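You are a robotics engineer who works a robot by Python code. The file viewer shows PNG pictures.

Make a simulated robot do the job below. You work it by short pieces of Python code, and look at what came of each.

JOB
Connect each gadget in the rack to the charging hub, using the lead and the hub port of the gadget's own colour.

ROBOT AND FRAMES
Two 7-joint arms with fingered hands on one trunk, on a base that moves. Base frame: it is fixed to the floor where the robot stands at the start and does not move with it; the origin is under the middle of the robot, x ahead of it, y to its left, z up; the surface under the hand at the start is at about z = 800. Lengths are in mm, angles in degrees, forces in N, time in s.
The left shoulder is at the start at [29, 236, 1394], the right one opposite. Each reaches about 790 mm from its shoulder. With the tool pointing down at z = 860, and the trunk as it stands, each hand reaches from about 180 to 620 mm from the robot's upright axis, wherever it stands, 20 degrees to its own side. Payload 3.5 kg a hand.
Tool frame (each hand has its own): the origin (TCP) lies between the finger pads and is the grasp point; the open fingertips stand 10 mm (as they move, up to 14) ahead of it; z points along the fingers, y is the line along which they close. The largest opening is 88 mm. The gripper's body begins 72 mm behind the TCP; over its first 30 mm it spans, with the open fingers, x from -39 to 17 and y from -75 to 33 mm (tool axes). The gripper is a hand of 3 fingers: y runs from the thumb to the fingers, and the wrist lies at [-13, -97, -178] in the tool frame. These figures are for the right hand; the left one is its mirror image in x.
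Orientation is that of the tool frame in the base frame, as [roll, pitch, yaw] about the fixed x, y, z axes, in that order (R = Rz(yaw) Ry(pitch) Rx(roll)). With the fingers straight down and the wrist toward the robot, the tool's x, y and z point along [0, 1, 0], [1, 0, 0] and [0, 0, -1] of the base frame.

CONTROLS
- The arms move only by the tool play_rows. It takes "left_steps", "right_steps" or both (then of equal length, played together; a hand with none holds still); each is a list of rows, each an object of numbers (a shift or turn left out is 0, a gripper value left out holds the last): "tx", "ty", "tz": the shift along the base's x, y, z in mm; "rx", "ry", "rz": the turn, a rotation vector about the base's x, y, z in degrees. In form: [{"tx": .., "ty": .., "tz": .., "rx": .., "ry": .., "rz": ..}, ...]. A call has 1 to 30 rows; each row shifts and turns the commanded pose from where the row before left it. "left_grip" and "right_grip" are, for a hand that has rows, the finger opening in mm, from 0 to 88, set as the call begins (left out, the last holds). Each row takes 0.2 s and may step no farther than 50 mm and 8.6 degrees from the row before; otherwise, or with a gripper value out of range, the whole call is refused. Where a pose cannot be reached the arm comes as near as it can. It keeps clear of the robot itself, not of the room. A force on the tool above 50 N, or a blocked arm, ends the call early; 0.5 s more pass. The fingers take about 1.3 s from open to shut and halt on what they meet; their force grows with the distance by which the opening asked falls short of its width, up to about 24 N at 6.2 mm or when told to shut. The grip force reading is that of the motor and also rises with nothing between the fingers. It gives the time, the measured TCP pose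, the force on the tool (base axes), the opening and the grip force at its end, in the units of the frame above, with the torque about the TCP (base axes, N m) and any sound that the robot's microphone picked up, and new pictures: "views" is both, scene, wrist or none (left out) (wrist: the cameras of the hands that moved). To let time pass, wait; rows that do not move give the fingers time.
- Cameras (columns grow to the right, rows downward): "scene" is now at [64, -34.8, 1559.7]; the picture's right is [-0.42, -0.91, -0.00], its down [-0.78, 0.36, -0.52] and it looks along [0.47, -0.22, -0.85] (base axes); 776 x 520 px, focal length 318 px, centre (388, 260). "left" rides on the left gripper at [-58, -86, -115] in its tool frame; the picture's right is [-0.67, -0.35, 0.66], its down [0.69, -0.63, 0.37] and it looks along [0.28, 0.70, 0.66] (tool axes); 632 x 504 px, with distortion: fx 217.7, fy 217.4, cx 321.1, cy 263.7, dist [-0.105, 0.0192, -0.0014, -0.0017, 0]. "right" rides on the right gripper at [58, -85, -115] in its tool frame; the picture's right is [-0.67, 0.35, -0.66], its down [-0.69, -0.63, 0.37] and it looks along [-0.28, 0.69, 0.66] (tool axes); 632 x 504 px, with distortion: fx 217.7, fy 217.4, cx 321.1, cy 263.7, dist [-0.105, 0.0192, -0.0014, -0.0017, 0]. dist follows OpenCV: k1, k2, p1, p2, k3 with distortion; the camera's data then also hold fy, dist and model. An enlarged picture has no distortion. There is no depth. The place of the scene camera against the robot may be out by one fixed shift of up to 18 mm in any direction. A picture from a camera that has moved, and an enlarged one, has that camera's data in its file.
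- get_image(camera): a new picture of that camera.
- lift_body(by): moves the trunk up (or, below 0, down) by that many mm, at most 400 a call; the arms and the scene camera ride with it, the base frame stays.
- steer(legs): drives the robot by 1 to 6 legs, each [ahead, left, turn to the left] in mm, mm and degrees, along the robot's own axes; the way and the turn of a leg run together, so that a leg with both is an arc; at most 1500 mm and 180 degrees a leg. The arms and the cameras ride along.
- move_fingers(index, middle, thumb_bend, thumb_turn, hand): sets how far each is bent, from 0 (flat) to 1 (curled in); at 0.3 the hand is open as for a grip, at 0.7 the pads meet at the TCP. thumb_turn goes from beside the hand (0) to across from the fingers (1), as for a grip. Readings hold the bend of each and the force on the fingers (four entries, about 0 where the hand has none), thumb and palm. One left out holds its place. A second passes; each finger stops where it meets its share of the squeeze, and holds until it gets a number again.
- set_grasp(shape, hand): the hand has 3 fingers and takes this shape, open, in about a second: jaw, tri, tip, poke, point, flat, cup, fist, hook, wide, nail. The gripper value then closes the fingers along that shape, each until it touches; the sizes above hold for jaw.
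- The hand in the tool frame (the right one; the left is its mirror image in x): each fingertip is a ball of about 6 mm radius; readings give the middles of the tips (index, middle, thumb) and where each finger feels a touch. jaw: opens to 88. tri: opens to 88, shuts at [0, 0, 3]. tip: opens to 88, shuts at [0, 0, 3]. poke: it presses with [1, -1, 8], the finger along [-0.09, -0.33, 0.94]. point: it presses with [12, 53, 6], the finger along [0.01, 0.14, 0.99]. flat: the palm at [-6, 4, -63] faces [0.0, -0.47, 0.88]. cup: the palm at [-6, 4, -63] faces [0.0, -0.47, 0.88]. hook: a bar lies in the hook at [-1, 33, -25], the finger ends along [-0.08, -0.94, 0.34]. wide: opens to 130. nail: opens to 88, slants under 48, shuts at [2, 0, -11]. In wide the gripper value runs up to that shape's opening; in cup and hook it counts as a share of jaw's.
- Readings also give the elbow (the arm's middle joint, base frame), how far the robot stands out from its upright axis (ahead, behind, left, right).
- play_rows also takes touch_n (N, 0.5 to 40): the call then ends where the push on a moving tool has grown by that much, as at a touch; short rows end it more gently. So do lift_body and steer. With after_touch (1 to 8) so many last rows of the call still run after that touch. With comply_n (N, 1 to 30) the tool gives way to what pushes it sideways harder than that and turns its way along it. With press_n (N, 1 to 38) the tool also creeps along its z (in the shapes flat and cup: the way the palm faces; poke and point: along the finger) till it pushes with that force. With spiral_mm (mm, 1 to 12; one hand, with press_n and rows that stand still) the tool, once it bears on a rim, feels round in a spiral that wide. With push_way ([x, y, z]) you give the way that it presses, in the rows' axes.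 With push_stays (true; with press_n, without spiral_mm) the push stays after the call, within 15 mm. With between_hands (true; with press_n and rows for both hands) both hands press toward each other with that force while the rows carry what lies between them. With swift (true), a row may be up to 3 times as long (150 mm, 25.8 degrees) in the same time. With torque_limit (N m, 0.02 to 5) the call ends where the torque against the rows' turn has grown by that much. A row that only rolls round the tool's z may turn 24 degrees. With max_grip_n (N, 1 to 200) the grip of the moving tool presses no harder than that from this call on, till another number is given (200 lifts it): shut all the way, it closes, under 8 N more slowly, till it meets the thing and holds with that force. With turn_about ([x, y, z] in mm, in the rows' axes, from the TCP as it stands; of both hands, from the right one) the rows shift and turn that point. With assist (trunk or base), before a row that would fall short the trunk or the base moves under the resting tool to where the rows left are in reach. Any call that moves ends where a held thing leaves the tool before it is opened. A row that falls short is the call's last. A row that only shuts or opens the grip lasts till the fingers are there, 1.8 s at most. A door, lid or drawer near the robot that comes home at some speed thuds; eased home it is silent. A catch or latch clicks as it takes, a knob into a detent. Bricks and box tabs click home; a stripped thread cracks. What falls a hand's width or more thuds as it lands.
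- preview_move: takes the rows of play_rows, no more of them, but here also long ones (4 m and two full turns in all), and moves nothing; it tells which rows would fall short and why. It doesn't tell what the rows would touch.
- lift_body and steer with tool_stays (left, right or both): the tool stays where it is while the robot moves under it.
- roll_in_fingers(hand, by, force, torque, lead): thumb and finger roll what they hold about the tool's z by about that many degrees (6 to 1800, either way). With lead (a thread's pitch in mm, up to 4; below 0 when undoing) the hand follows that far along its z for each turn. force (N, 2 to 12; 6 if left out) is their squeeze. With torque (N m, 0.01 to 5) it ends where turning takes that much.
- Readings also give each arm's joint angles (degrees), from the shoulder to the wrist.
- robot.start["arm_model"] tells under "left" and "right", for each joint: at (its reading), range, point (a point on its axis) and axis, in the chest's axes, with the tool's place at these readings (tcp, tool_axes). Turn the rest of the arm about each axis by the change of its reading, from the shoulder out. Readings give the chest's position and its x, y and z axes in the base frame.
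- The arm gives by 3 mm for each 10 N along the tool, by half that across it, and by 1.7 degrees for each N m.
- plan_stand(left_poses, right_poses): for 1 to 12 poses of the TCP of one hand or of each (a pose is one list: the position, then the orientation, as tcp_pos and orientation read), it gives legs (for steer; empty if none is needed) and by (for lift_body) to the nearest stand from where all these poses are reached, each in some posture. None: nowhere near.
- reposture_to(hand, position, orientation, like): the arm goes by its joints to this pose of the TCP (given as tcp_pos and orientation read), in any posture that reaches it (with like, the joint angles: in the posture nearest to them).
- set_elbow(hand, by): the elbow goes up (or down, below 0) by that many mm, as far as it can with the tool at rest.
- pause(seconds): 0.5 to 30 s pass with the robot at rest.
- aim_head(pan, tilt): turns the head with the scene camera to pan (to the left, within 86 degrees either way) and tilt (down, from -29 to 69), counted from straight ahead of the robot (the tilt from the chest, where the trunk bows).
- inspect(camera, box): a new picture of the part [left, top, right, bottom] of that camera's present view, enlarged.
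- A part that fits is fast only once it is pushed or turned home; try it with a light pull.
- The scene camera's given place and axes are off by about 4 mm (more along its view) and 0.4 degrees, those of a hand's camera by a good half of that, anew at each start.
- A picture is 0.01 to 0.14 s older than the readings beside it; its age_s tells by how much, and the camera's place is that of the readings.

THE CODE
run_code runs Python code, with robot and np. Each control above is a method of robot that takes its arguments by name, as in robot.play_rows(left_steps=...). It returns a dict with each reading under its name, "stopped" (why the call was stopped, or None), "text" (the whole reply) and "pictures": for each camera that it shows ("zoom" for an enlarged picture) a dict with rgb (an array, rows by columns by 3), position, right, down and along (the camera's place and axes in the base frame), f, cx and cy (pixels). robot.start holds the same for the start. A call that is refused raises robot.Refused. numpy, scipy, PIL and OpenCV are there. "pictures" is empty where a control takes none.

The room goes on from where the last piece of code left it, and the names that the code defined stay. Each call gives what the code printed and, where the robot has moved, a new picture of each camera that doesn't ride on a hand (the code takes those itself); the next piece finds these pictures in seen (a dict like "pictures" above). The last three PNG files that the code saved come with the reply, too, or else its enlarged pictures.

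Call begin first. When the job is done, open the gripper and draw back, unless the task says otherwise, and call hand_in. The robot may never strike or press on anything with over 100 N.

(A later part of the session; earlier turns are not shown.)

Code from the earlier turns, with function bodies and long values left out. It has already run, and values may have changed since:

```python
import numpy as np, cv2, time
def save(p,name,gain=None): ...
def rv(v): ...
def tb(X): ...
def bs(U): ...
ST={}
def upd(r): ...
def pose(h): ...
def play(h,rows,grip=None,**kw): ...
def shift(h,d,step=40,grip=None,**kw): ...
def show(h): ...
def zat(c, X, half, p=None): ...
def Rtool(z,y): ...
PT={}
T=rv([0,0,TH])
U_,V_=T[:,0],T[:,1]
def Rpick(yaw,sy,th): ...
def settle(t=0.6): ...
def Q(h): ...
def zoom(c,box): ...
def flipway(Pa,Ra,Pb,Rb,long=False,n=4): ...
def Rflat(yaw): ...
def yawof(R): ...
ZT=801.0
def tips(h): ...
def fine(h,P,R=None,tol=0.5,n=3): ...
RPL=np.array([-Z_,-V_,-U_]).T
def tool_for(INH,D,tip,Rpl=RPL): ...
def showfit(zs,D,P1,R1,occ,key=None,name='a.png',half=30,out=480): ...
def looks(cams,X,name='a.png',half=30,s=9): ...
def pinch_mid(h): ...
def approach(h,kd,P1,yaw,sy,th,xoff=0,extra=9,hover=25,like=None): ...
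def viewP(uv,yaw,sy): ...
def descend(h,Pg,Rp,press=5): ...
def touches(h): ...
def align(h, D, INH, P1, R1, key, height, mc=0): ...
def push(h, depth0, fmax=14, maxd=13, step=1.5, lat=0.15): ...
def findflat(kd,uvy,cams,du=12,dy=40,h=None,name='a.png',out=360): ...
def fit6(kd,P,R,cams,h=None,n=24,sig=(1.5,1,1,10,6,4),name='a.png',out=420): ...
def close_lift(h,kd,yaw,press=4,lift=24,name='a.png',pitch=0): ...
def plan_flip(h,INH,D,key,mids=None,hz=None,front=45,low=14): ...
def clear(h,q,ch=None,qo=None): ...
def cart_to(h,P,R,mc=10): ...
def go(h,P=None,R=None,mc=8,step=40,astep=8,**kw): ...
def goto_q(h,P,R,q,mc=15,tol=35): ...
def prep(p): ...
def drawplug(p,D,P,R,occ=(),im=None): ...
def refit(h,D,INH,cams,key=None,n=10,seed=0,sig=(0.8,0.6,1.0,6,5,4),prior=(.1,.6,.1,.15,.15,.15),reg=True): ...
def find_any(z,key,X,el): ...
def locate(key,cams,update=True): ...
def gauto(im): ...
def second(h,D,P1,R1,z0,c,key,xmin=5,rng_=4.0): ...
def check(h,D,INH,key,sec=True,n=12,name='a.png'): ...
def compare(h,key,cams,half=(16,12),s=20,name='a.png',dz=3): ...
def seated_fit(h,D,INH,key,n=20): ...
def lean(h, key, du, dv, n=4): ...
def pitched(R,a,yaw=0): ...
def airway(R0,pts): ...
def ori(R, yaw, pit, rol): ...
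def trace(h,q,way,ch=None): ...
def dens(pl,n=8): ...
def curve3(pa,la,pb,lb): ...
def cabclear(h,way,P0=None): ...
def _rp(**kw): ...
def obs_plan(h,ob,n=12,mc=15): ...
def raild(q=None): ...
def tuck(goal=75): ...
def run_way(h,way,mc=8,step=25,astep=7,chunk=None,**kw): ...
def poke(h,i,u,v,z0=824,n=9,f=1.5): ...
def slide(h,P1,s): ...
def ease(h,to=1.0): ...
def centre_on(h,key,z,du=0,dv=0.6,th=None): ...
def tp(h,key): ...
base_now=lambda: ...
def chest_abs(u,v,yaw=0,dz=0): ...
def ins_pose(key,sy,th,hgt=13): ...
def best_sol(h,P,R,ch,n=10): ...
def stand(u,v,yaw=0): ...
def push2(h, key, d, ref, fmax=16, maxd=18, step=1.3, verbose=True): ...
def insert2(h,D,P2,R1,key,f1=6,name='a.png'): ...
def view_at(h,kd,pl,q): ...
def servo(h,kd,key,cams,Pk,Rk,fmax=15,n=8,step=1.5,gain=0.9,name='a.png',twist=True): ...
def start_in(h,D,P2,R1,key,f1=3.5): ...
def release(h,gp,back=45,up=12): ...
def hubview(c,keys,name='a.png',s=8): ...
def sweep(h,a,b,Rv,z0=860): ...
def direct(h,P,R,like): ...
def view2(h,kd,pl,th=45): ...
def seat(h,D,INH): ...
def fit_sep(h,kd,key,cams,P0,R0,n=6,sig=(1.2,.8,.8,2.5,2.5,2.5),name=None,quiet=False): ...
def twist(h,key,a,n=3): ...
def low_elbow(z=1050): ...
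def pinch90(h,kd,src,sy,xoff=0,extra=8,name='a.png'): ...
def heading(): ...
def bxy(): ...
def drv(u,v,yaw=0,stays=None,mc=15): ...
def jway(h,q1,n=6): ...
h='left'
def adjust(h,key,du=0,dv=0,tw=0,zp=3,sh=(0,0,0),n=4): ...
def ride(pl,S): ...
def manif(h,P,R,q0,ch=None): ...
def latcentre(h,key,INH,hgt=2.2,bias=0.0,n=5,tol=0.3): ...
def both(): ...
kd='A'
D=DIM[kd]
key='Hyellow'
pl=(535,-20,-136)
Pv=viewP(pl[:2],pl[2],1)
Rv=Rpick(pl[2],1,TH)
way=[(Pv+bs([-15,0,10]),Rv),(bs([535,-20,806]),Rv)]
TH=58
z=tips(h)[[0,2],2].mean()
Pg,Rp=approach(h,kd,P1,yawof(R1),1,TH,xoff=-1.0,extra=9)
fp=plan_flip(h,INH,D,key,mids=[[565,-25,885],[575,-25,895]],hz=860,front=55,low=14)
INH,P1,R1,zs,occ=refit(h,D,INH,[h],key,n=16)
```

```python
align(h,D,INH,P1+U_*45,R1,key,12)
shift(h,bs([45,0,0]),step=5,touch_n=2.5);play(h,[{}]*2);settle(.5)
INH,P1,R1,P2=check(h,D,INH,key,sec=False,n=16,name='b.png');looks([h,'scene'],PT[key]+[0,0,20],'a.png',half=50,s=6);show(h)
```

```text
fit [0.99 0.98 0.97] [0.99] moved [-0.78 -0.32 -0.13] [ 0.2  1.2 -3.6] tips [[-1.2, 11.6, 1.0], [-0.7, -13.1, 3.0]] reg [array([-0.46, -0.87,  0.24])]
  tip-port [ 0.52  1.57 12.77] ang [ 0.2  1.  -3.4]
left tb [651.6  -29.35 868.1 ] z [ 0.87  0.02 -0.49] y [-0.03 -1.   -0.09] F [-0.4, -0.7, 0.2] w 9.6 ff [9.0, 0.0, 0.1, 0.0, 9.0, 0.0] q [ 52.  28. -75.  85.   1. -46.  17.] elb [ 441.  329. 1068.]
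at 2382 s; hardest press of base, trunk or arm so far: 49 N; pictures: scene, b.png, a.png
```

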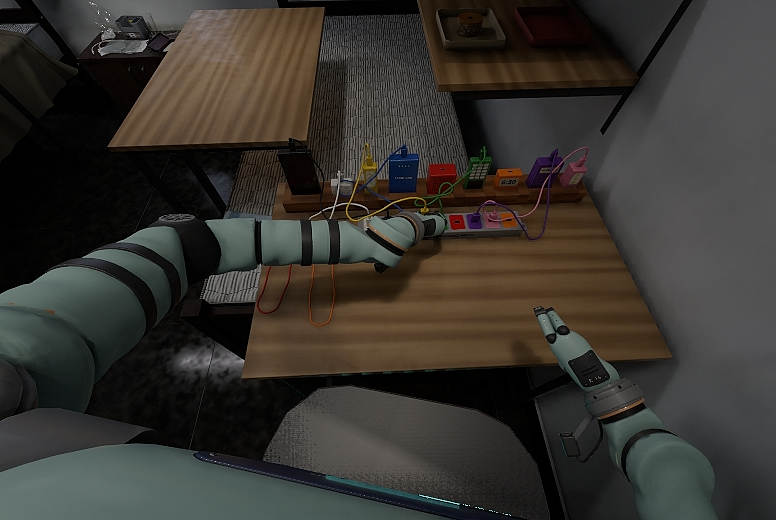

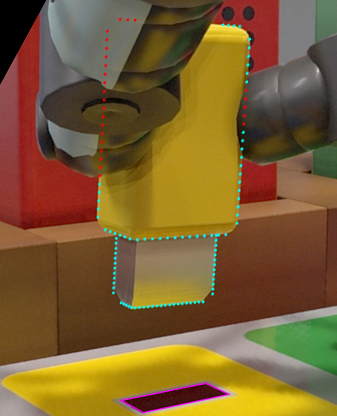

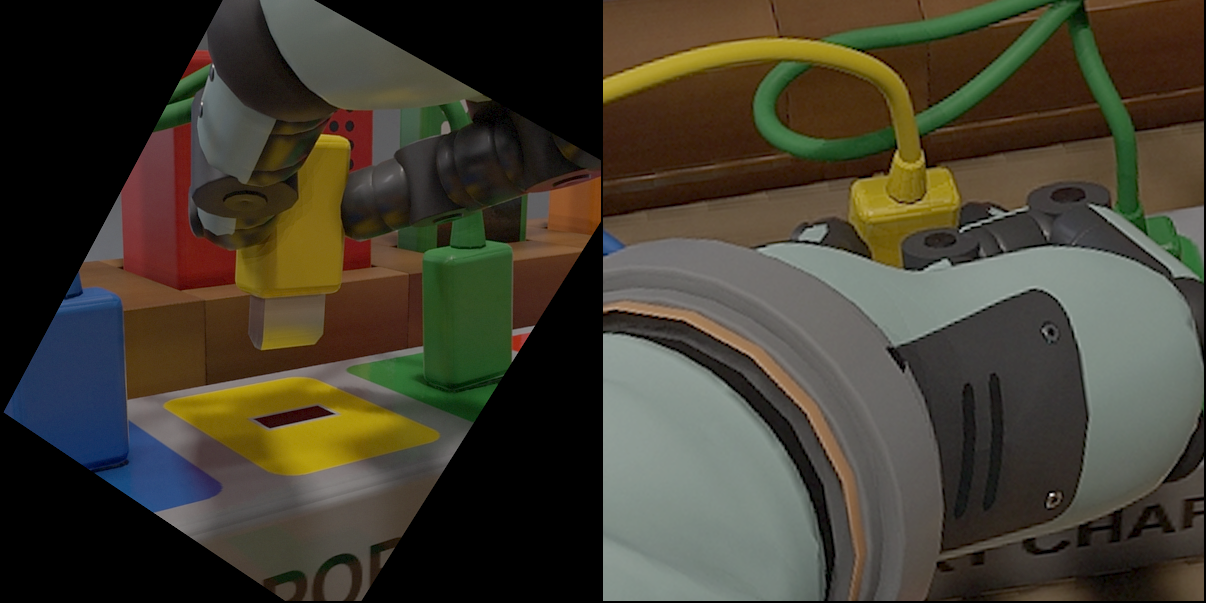

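```python
adjust(h,key,-0.5,4.2,0,zp=13,sh=(-0.3,-1.0,0));settle(.5)
INH,hg=latcentre(h,key,INH,tol=0.35);compare(h,key,[h],half=(16,20),s=20,dz=11);print(tp(h,key))
```

```text
F [ 0.16 -0.15 -0.48] [] [[-1.2, -11.0, 36.4], [-3.0, 13.5, 36.4]]
fit [0.99 0.99 0.97] [0.99] moved [ 0.01  0.05 -0.07] [ 0.2 -0.1 -0.2] tips [[-1.3, 11.6, 1.0], [-1.5, -12.9, 2.9]] reg [array([ 0.04, -0.67,  1.36])]
  tip-port [ 1.07  0.55 13.37] ang [0.2 1.6 0.3]
   lat -1.04 height 13.37
fit [0.95 0.95 0.93] [0.96] moved [ 0.01 -0.01 -0.04] [0.7 0.1 0. ] tips [[-1.3, 11.6, 0.9], [-1.5, -12.9, 3.1]] reg [array([0.96, 1.29, 0.51])]
  tip-port [ 0.06 -0.73  2.22] ang [0.8 1.7 0.4]
   lat 0.58 height 2.22
fit [0.9  0.89 0.89] [0.91] moved [-0.45  0.14 -0.73] [ 2.4  0.4 -3.3] tips [[-1.5, 11.4, 1.2], [-1.0, -12.6, 3.6]] reg [array([ 0.2 ,  0.46, -0.36])]
  tip-port [2.16 0.73 2.86] ang [ 3.2  2.1 -2.9]
   lat -1.78 height 2.86
fit [0.96 0.96 0.96] [0.96] moved [ 0.64 -0.15  0.56] [-2.3 -4.3 -0.1] tips [[-2.1, 11.5, 1.3], [-0.6, -13.0, 2.8]] reg [array([0.53, 0.67, 0.4 ])]
  tip-port [-2.02  0.68  1.73] ang [ 0.9 -2.3 -3.4]
   lat 0.51 height 1.73
fit [0.96 0.96 0.95] [0.96] moved [ 0.02 -0.09  0.19] [-1.  -0.1 -0.1] tips [[-2.1, 11.6, 1.3], [-0.6, -13.0, 2.4]] reg [array([0.54, 0.67, 0.43])]
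  tip-port [-2.22  0.81  1.77] ang [-0.1 -2.3 -3.5]
   lat 0.51 height 1.77
left right is [-0.54 -0.84  0.  ] view [ 0.83 -0.54 -0.16]
[[-1.6, -12.6, 25.6], [-3.6, 12.2, 24.6]]
at 2393 s; hardest press of base, trunk or arm so far: 49 N; pictures: scene, a.png
```

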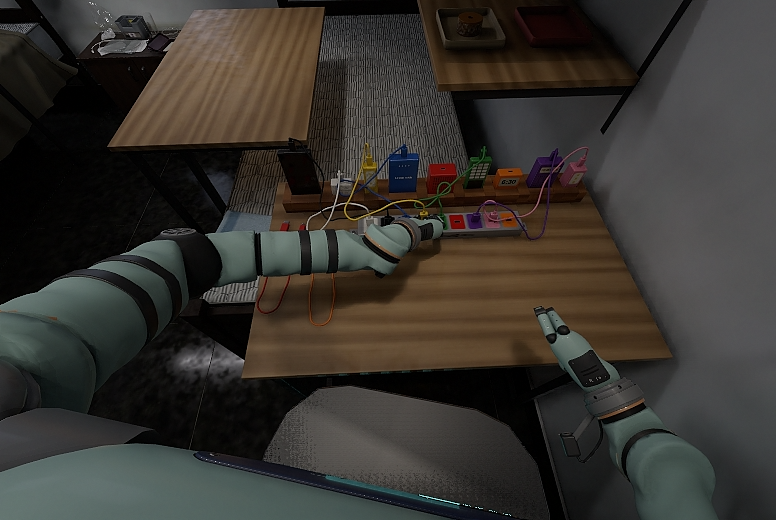

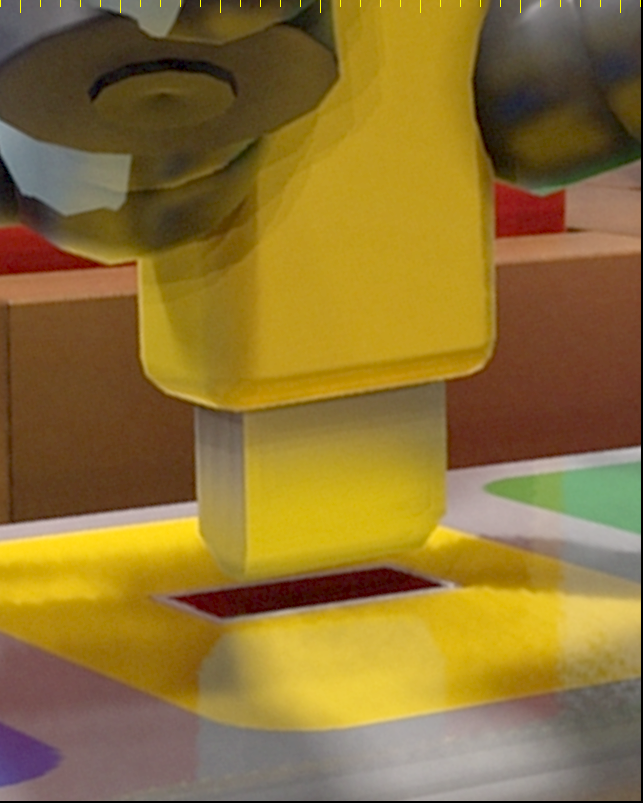

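```python
shift(h,bs([0.2,0.3,0]),step=1)
d,sn=push(h,1.8,fmax=1.6,step=0.8,maxd=3,lat=0.0)
compare(h,key,[h],half=(16,20),s=20,dz=11);print(tp(h,key))
```

```text
1.0:[-0.2, -0.1, 0.0] 0.2:[-0.3, -0.3, 0.5] -0.6:[-0.6, -0.7, 0.8] -1.4:[-0.3, -0.1, 1.3] -2.2:[-0.4, 0.4, 2.1] [] w 8.6 9.0
left right is [-0.54 -0.84  0.  ] view [ 0.83 -0.54 -0.13]
[[-1.2, -12.3, 21.5], [-3.0, 12.2, 21.8]]
at 2398 s; hardest press of base, trunk or arm so far: 49 N; pictures: scene, a.png
```

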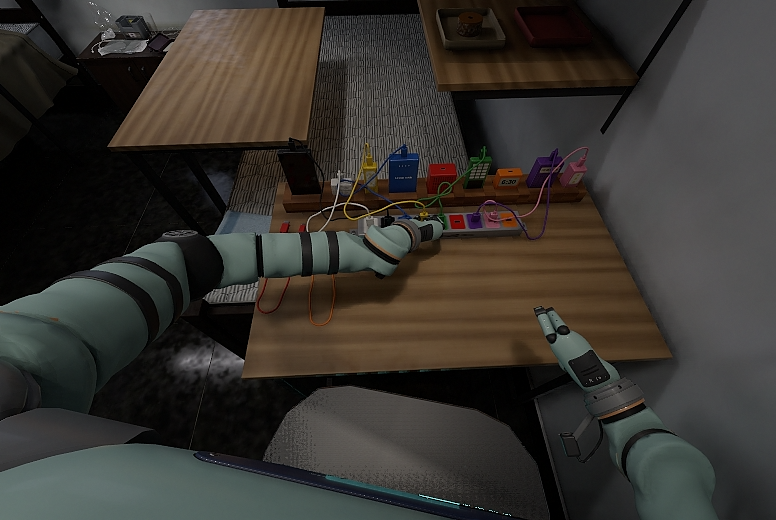

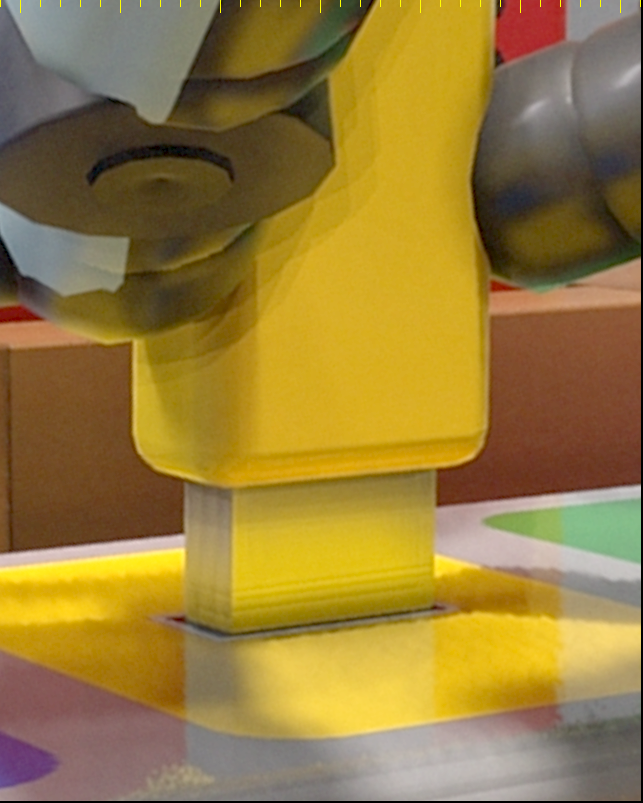

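```python
Pk=PT[key]+[0,0,D['L']/2+D['l']-2]
Pk,Rk,sn=servo(h,kd,key,[h],Pk,RPL,fmax=11,n=7,step=1.2,gain=0.55,twist=False,name='b.png');print(sn)
compare(h,key,[h],half=(16,20),s=20,dz=11);print(ST[h+'_finger forces'])
```

```text
in port: scores [0.97] seen [0.6] lean u -0.4 v -0.4 twist 0.9 depth -1.5
    F [-0.6  1.   1.2] tips [[-2.6, -9.9, 21.3], [-2.6, 13.5, 19.8]] []
in port: scores [1.0] seen [-2.0] lean u -1.1 v 3.1 twist 1.0 depth -2.5
    F [-0.3 -0.2  2.2] tips [[-6.1, -2.4, 18.0], [-5.9, 2.5, 20.8]] []
in port: scores [0.85] seen [0.7] lean u 4.0 v -3.4 twist -5.8 depth 0.0
STOP stopped in row 1 (left hand): the held thing left the tool; the commanded pose is now the measured one
Traceback (most recent call last):
  File "code407", line 2, in <module>
    Pk,Rk,sn=servo(h,kd,key,[h],Pk,RPL,fmax=11,n=7,step=1.2,gain=0.55,twist=False,name='b.png');print(sn)
             ~~~~~^^^^^^^^^^^^^^^^^^^^^^^^^^^^^^^^^^^^^^^^^^^^^^^^^^^^^^^^^^^^^^^^^^^^^^^^^^^^^
  File "code255", line 8, in servo
    r=play(h,[dict(tz=-step/3,rx=w[0]/3,ry=w[1]/3,rz=w[2]/3)]*3+[{}]*2,turn_about=[float(x) for x in piv]);F=tb(r[h+'_mean force'])
                                                                                                                ~^^^^^^^^^^^^^^^^^
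KeyError: 'left_mean force'
at 2403 s; hardest press of base, trunk or arm so far: 49 N; pictures: scene, b.png
```

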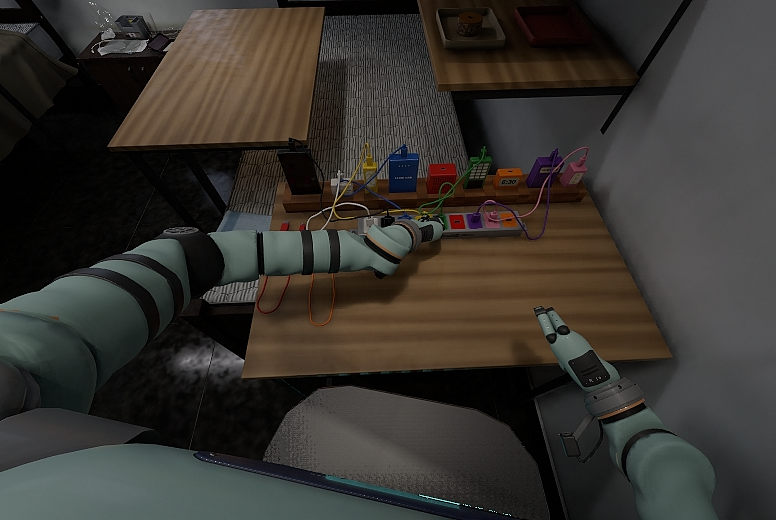

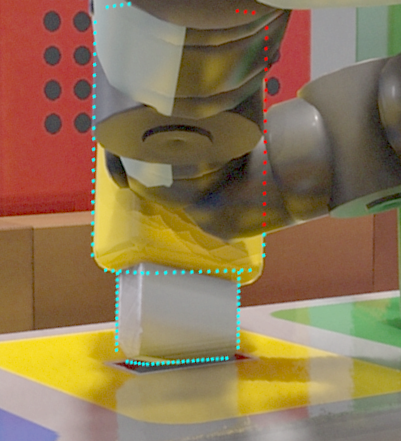

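```python
show(h);touches(h);looks([h,'scene'],PT[key]+[0,0,10],'b.png',half=50,s=6)
Ph,Rh=pose(h);r=shift(h,-Rh[:,2]*45+[0,0,10],step=7,touch_n=2.5);settle(1.0);show(h)
looks([h,'scene'],PT[key]+[10,10,10],'a.png',half=50,s=7)
```

```text
left tb [651.14 -28.13 852.1 ] z [ 0.87 -0.   -0.49] y [-0.03 -1.   -0.05] F [-0.1, -0.4, 0.5] w 0.3 ff [0.0, 0.0, 0.1, 0.0, 0.0, 0.0] q [ 49.  27. -74.  82.  -6. -42.  21.] elb [ 431.  329. 1053.]
left tb [611.86 -29.06 884.1 ] z [ 0.87 -0.   -0.49] y [-0.03 -1.   -0.05] F [0.5, -0.3, 0.1] w 0.3 ff [0.1, 0.1, 0.0, 0.0, 0.1, 0.0] q [ 47.  30. -73.  96.   1. -53.  19.] elb [ 428.  347. 1054.]
at 2406 s; hardest press of base, trunk or arm so far: 49 N; pictures: scene, b.png, a.png
```

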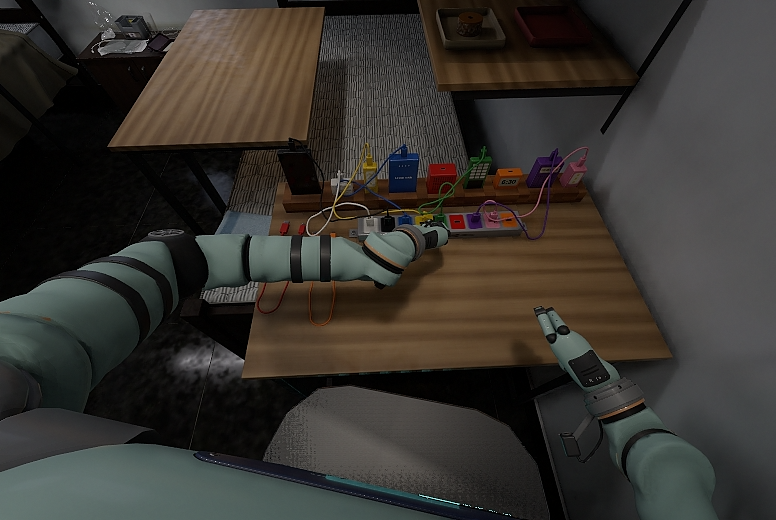

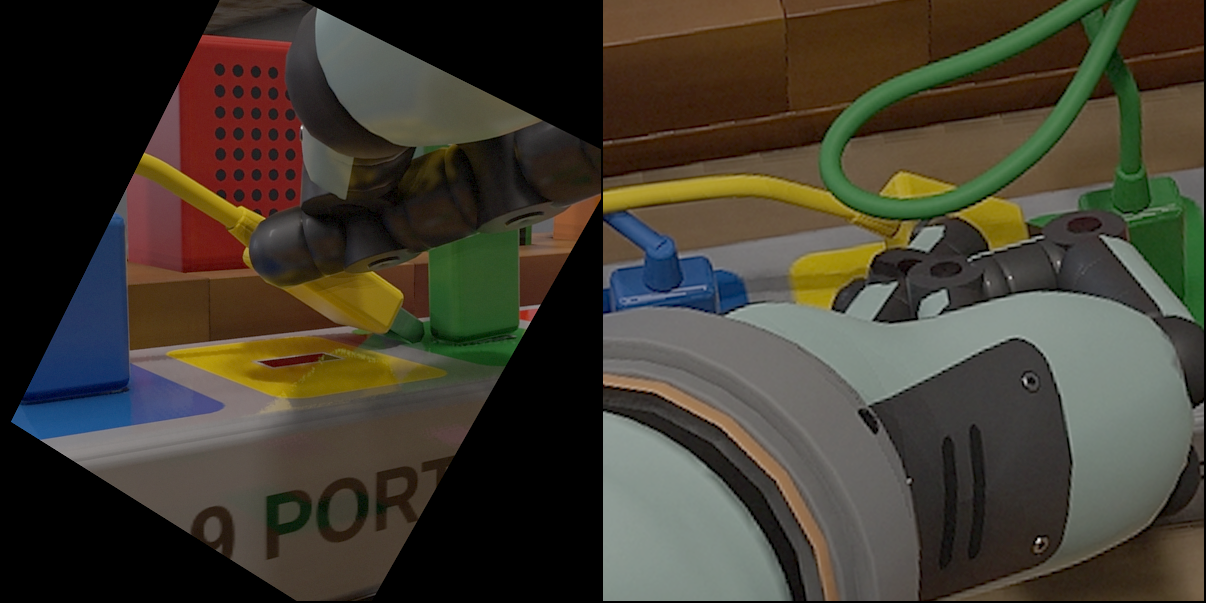

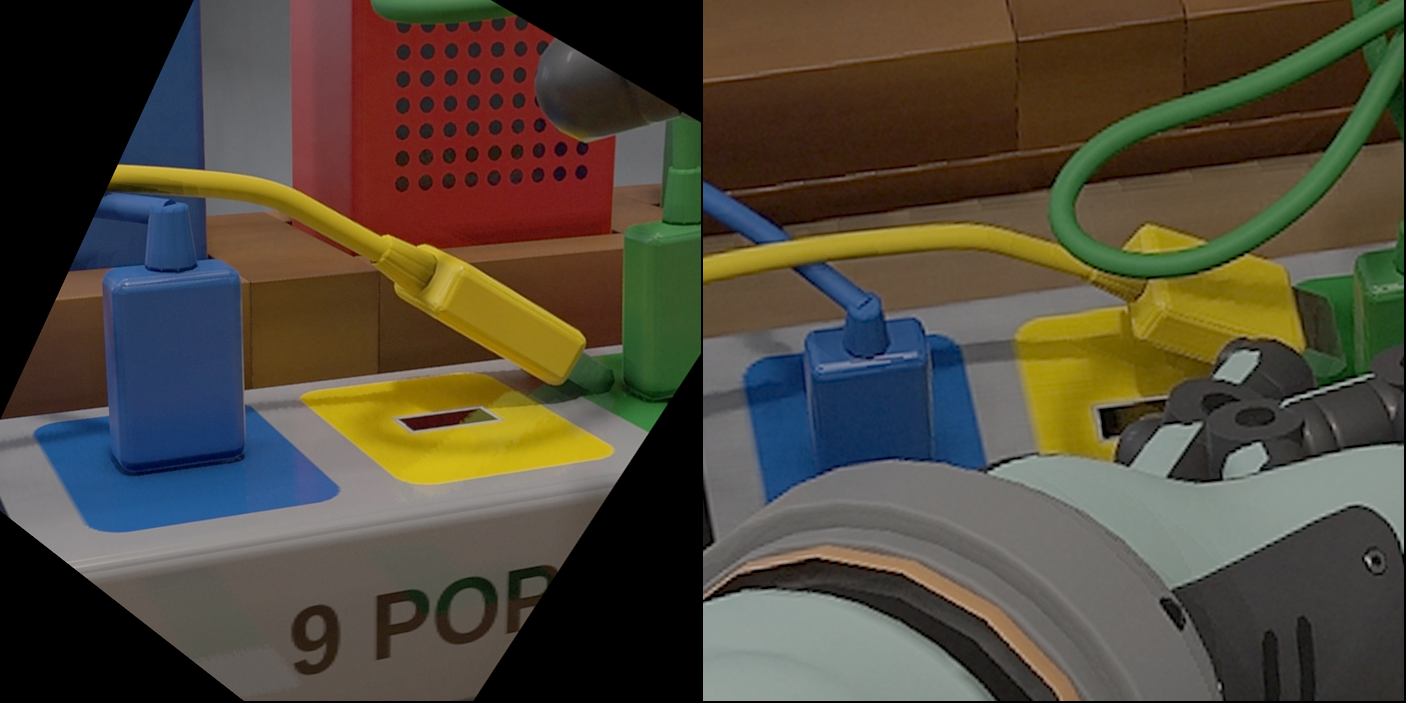

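```python
ZA=zat(h,bs([660,0,865]),110);shift(h,bs([-50,0,35]),step=15);settle(.6)
ZB=zoom('scene',[330,165,460,250]);ZC=zat(h,bs([660,0,865]),100)
save(dict(ZB,rgb=gauto(ZB['rgb'])),'a.png');save(dict(ZC,rgb=gauto(ZC['rgb'])),'b.png');show(h)
```

```text
left tb [559.75 -26.31 917.6 ] z [ 0.87 -0.   -0.49] y [-0.03 -1.   -0.05] F [1.1, -0.2, 0.2] w 0.3 ff [0.1, 0.1, 0.1, 0.0, 0.1, 0.1] q [ 45.  31. -72. 110.   6. -67.  19.] elb [ 419.  355. 1045.]
at 2408 s; hardest press of base, trunk or arm so far: 49 N; pictures: scene, a.png, b.png
```

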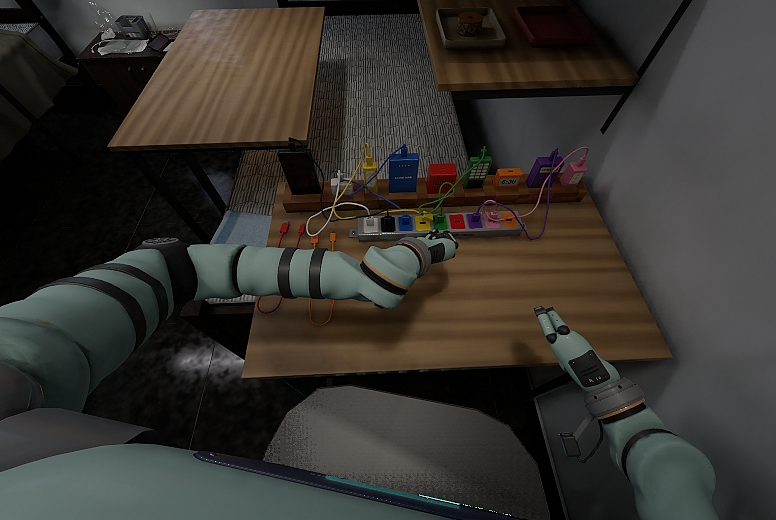

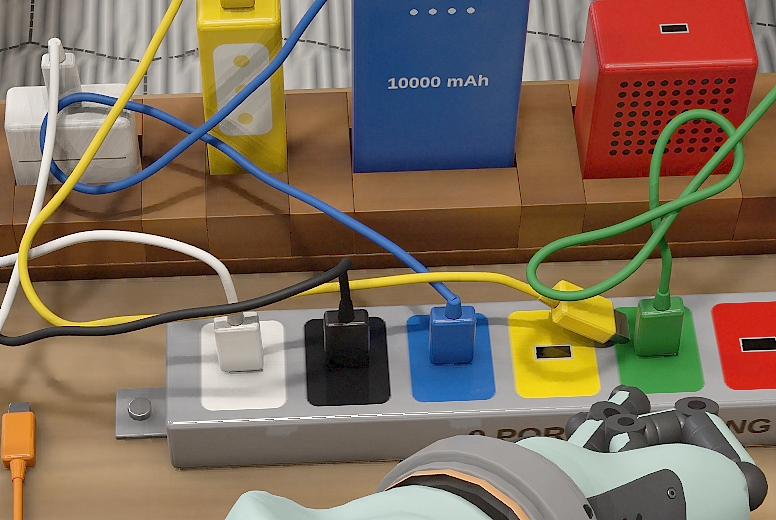

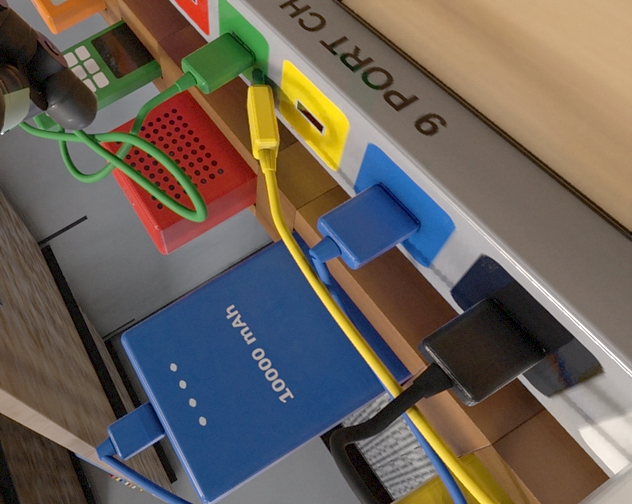

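```python
R0=Rflat(-98)@rv([0,30,0]);P0=bs([668,-38,844])
P6,R6=fit6('A',P0,R0,[h,'scene'],h=h,n=40,sig=(3,3,2,12,8,10),name='a.png',out=480)
print('axes',(T.T@R6).T.round(2))
```

```text
fit6 [666.41 -38.56 843.02] [  0.4  32.4 -92.2] [0.79 0.79 0.79]
axes [[-0.03 -0.84 -0.54]
 [ 1.   -0.04  0.01]
 [-0.03 -0.54  0.84]]
at 2408 s; hardest press of base, trunk or arm so far: 49 N; pictures: a.png
```

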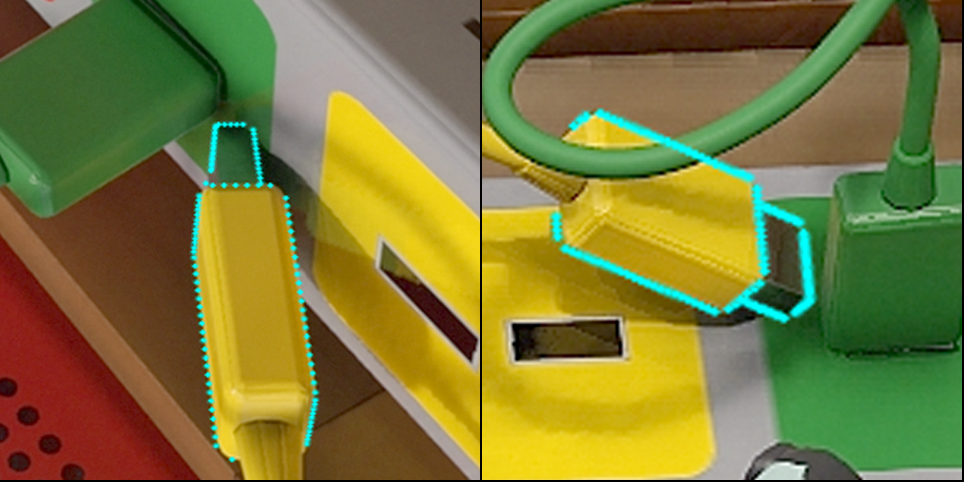

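```python
PY,RY=P6.copy(),R6.copy()
play(h,[{}]*5,grip=27,max_grip_n=200)
ALPHA=53;zt=RY[:,0]*np.cos(np.radians(ALPHA))-RY[:,2]*np.sin(np.radians(ALPHA));Rg=Rtool(zt,RY[:,1]);print((T.T@Rg).T.round(2))
Gp=PY-RY[:,0]*1.5-RY[:,2]*0.8;mid=pinch_mid(h);Pg=Gp-Rg@mid;print(tb(Pg),mid)
Ph,Rh=pose(h);way=flipway(Ph,Rh,Pg+bs([-85,0,45]),Rg,False,4)+[(Pg+bs([-70,0,24]),Rg),(Pg+[0,0,24],Rg),(Pg,Rg)]
trace(h,Q(h),way);print(cabclear(h,way))
run_way(h,way[:5],step=20,astep=7,chunk=5)
r=go(h,Pg+[0,0,24],Rg,step=5,touch_n=2.5,mc=-10);settle(.6);show(h)
looks([h,'scene'],PY+[0,0,15],'a.png',half=50,s=6)
```

```text
[[ 0.04  1.   -0.08]
 [ 1.   -0.04  0.01]
 [ 0.   -0.08 -1.  ]]
[667.13 -36.61 845.43] [-0.1  -0.65  2.3 ]
[565. -29. 911.] True (42, 'cam-forearm') 36 [ 37.  21. -60. 105.   8. -78.  33.]
[571. -31. 904.] True (45, 'cam-forearm') 33 [ 31.  10. -49.  99.   9. -87.  47.]
[577. -34. 897.] True (45, 'elbow-trunk') 22 [ 28.  -1. -37.  94.   9. -95.  60.]
[582. -37. 890.] True (8, 'elbow-trunk') 12 [  28.  -11.  -24.   88.   10. -100.   74.]
[597. -37. 869.] True (22, 'elbow-trunk') 14 [ 30.  -9. -24.  83.  10. -95.  74.]
[667. -37. 869.] True (35, 'knuckle-Gblue') 16 [ 42.  -5. -20.  66.  13. -85.  71.]
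[667. -37. 845.] True (30, 'knuckle-Gred') 18 [ 42.  -5. -22.  62.  11. -79.  72.]
[(104, 'green', 'knuckle'), (83, 'green', 'knuckle'), (62, 'green', 'knuckle'), (42, 'green', 'knuckle'), (17, 'green', 'knuckle'), (8, 'green', 'knuckle'), (-11, 'green', 'thumb')]
left tb [664.48 -34.69 870.2 ] z [ 0.01 -0.08 -1.  ] y [ 1.   -0.04  0.01] F [-0.2, 0.4, 0.2] w 27.3 ff [0.1, 0.0, 0.0, 0.1, 0.0, 0.0] q [ 50.   9. -43.  68.  32. -87.  90.] elb [ 416.  242. 1044.]
at 2420 s; hardest press of base, trunk or arm so far: 49 N; pictures: scene, a.png
```

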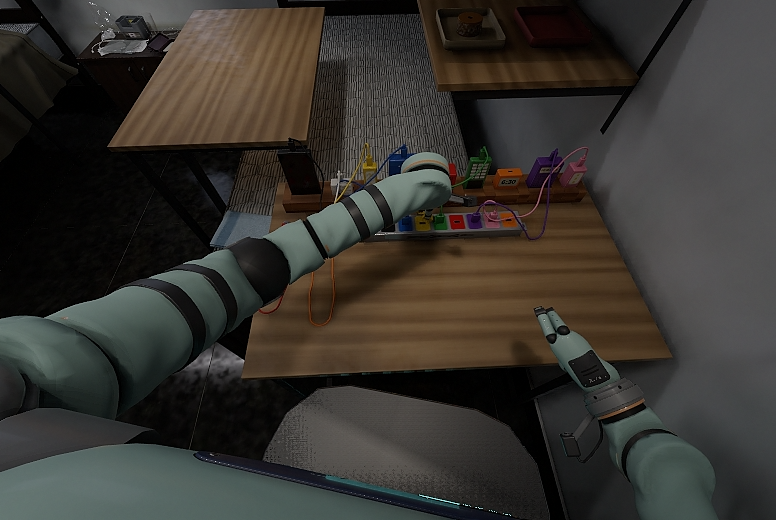

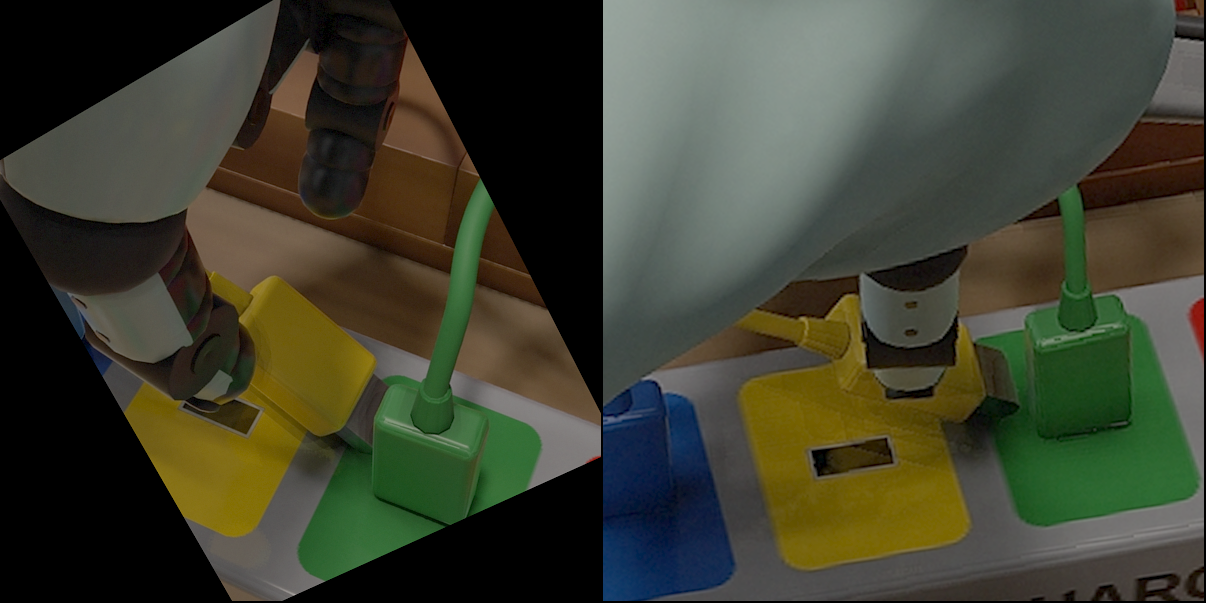

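```python
PY,RY=fit6('A',PY,RY,[h],h=h,n=12,sig=(.8,.8,.8,3,3,3),name='b.png')
Gp=PY-RY[:,0]*1.5-RY[:,2]*0.8;Pg=Gp-Rg@pinch_mid(h)
fine(h,Pg+[0,0,14],Rg,tol=0.7,n=3);r=go(h,Pg,Rg,step=3,touch_n=2,mc=-10);play(h,[{}]*3);settle(.5)
PY2,RY2=fit6('A',PY,RY,[h],h=h,n=12,sig=(.8,.8,.8,3,3,3),name='a.png')
print('tips in plug',((tips(h)[[0,2]]-PY2)@RY2).round(1).tolist(),((tips(h)[[0,2]]-PY)@RY).round(1).tolist());show(h)
```

```text
fit6 [664.95 -38.65 843.  ] [  6.6  38.2 -88. ] [0.78 0.77 0.77]
fit6 [665.95 -38.66 843.61] [ 11.4  39.8 -85.4] [0.77 0.76 0.76]
tips in plug [[0.7, 20.6, -3.8], [-4.7, -17.8, 1.7]] [[-0.4, 21.9, -2.3], [-4.4, -16.9, 1.3]]
left tb [668.06 -36.26 846.6 ] z [ 0.   -0.08 -1.  ] y [ 1.   -0.04  0.01] F [0.1, 0.0, 0.2] w 27.3 ff [0.0, 0.0, 0.0, 0.0, 0.0, 0.0] q [ 49.   8. -44.  64.  30. -82.  89.] elb [ 413.  236. 1041.]
at 2426 s; hardest press of base, trunk or arm so far: 49 N; pictures: scene, b.png, a.png
```

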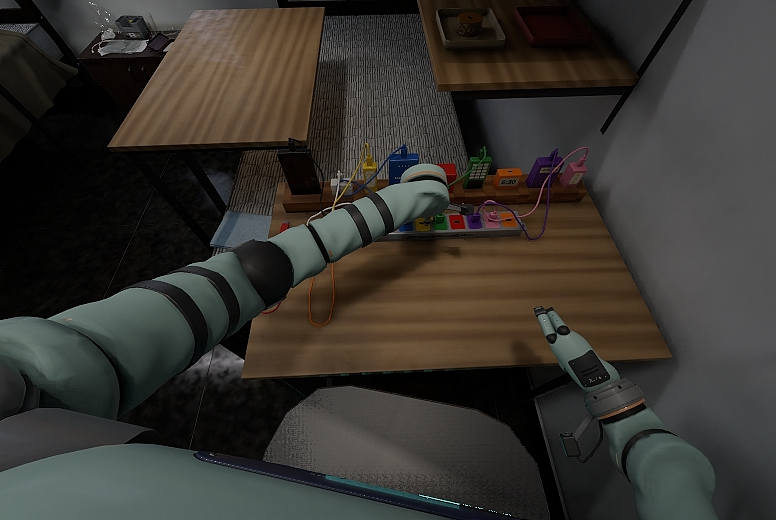

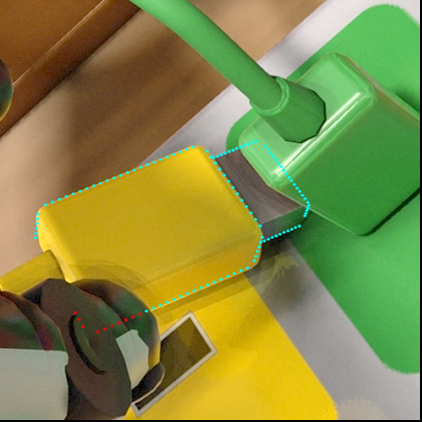

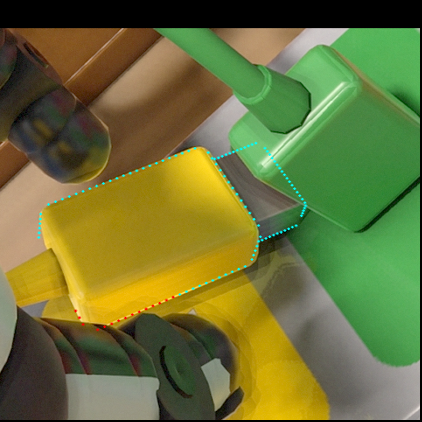

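```python
shift(h,bs([-1.5,0,-0.5]),step=1);r=play(h,[{}]*8,grip=0,max_grip_n=8);print(r[h+'_width'],r[h+'_finger forces'],tb(r[h+'_mean force']))
Ph,Rh=pose(h);R0=Rflat(-92)@rv([0,33,0]);m=Ph+Rh@pinch_mid(h);P0=PY+RY[:,1]*((m-PY)@RY[:,1]+0.7);INH=((P0-Ph)@Rh,Rh.T@R0)
r=play(h,[{}]*3,max_grip_n=19);r=shift(h,bs([0,5,9]),step=2.5,touch_n=2.5);settle(.6)
INH,P1,R1,zs,occ=refit(h,D,INH,[h],n=24,sig=(1.5,.6,1.5,8,6,6));showfit(zs,D,P1,R1,occ,half=26);show(h);print('in-hand angle',np.degrees(np.arccos(INH[1][2,0])))
```

```text
12.4 [8.6, 0.0, 0.0, 0.0, 8.6, 0.0] [-0.11  0.01 -0.07]
fit [0.96 0.96 0.95] [0.96] moved [-0.26 -0.16 -0.33] [ 0.2 -0.9 -5.2] tips [[-2.8, 10.7, -2.1], [-2.3, -12.3, -2.3]] reg []
left tb [665.24 -30.1  856.  ] z [ 0.   -0.08 -1.  ] y [ 1.   -0.04  0.  ] F [-0.2, -0.1, -0.1] w 10.5 ff [19.1, 0.0, 0.0, 0.0, 19.1, 0.1] q [ 48.   9. -43.  67.  31. -84.  89.] elb [ 413.  244. 1035.]
in-hand angle 53.7019198638048
at 2431 s; hardest press of base, trunk or arm so far: 49 N; pictures: scene, a.png
```

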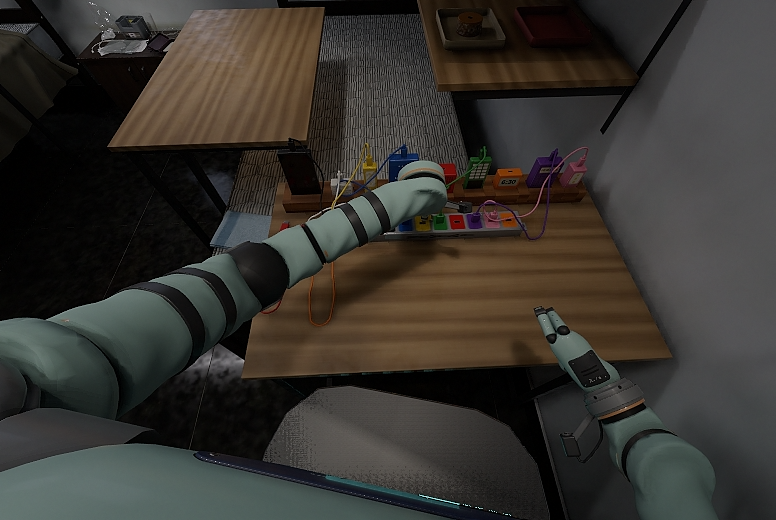

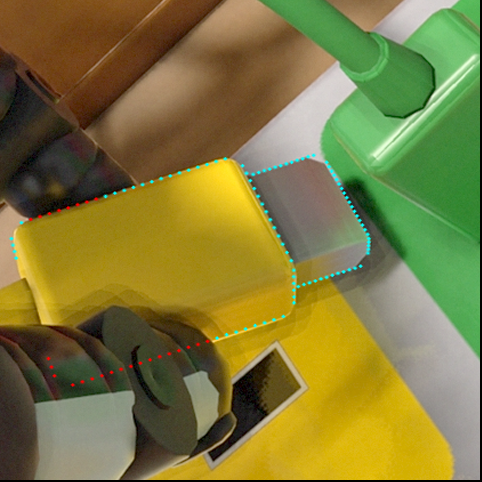

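```python
shift(h,bs([0,3,14]),step=4,touch_n=2.5);shift(h,bs([-55,0,0]),step=6,touch_n=2.5)
Ph,Rh=pose(h);Pt,Rt=tool_for(INH,D,PT[key]+[0,0,15]);way=flipway(Ph,Rh,Pt-U_*48,Rt,False,5)
trace(h,Q(h),way);print(cabclear(h,way))
run_way(h,way,step=12,astep=5,chunk=5,mc=5);settle(.6);show(h)
INH,P1,R1,zs,occ=refit(h,D,INH,[h],key,n=16);showfit(zs,D,P1,R1,occ,key,name='a.png',half=35)
save(zoom(h,[200,130,560,470]),'b.png')
```

```text
[609. -27. 869.] True (60, 'knuckle-plugHblue') 35 [ 43.  14. -53.  86.  26. -90.  85.]
[609. -27. 870.] True (63, 'knuckle-plugHgreen') 40 [ 46.  20. -62.  89.  20. -81.  75.]
[609. -28. 871.] True (63, 'cam-forearm') 45 [ 50.  25. -72.  92.  13. -71.  65.]
[608. -28. 871.] True (62, 'cam-forearm') 50 [ 54.  29. -80.  93.   5. -61.  56.]
[608. -28. 872.] True (61, 'cam-table') 50 [ 59.  33. -89.  94.  -4. -50.  48.]
[(17, 'green', 'knuckle'), (20, 'green', 'knuckle'), (29, 'green', 'knuckle'), (40, 'green', 'knuckle'), (50, 'green', 'knuckle')]
left tb [610.41 -27.29 872.6 ] z [ 0.8  -0.05 -0.6 ] y [-0.   -1.    0.09] F [-0.1, -0.2, -1.1] w 10.5 ff [18.9, 0.0, 0.1, 0.0, 19.1, 0.0] q [ 59.  33. -88.  95.  -3. -51.  48.] elb [ 461.  339. 1104.]
fit [0.99 0.99 0.99] [0.99] moved [-0.25 -0.31  0.6 ] [ 1.8 -3.3  0.7] tips [[-2.6, 10.9, -2.9], [-2.3, -12.0, -2.4]] reg [array([0.64, 0.37, 1.38])]
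  tip-port [-48.42   0.97  15.7 ] ang [ 1.7 -3.5  0.6]
at 2442 s; hardest press of base, trunk or arm so far: 49 N; pictures: scene, a.png, b.png
```

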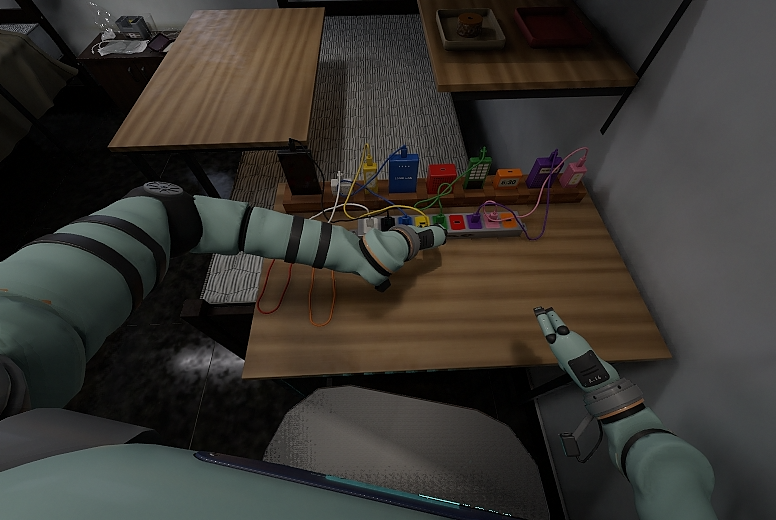

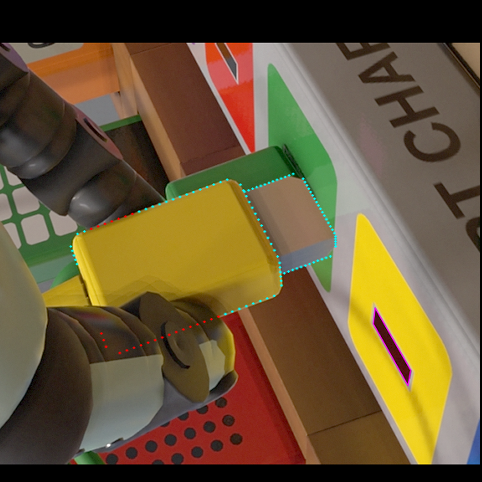

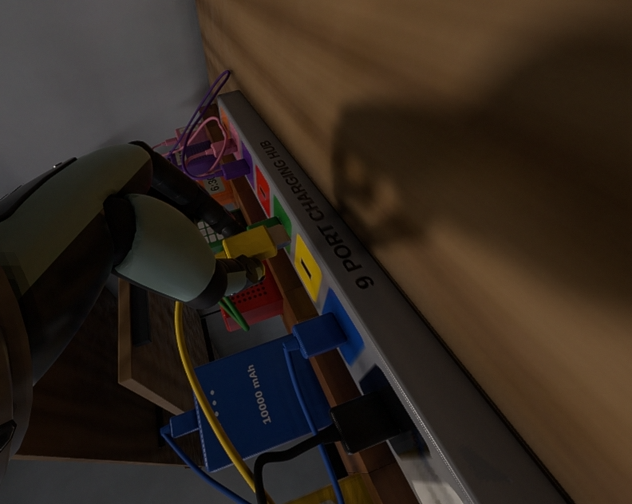

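```python
align(h,D,INH,P1+U_*40,R1,key,12)
shift(h,bs([40,0,0]),step=5,touch_n=2.5);play(h,[{}]*2);settle(.5)
INH,hg=latcentre(h,key,INH,hgt=2.5,tol=0.35,n=4)
compare(h,key,[h],half=(16,20),s=20,dz=11,name='b.png');looks([h,'scene'],PT[key]+[0,-10,20],'a.png',half=50,s=6);show(h);print(tp(h,key))
```

```text
fit [0.99 0.99 0.99] [0.99] moved [ 0.13  0.1  -0.15] [ 0.9  0.4 -0.4] tips [[-2.8, 10.8, -3.0], [-2.3, -12.2, -2.1]] reg [array([-0.77, -0.8 , -0.81])]
  tip-port [ 0.92 -1.03 11.45] ang [ 0.6  0.5 -0.2]
   lat 0.41 height 11.45
fit [0.98 0.98 0.84] [0.98] moved [-0.01 -0.05  0.  ] [0.3 0.7 0.7] tips [[-2.6, 10.8, -3.1], [-2.5, -12.1, -2.0]] reg [array([ 0.1 , -0.05,  0.46])]
  tip-port [0.77 0.52 2.66] ang [1.1 1.2 0.6]
   lat -0.85 height 2.66
fit [0.98 0.98 0.98] [0.98] moved [-0.02 -0.01 -0.04] [ 0.1  0.  -0. ] tips [[-2.6, 10.8, -3.1], [-2.4, -12.1, -2.0]] reg [array([-0.07, -0.12,  0.03])]
  tip-port [-0.51  0.42  3.18] ang [1.2 1.1 0.4]
   lat -0.09 height 3.18
left right is [-0.52 -0.85  0.  ] view [ 0.84 -0.51 -0.17]
left tb [656.99 -28.94 858.8 ] z [ 0.84 -0.02 -0.54] y [ 0.03 -1.    0.08] F [0.2, 0.8, -0.4] w 10.5 ff [19.0, 0.1, 0.0, 0.1, 19.0, 0.1] q [ 59.  30. -88.  83. -10. -45.  50.] elb [ 460.  320. 1096.]
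[[3.2, -11.6, 26.6], [2.6, 11.3, 26.3]]
at 2450 s; hardest press of base, trunk or arm so far: 49 N; pictures: scene, b.png, a.png
```

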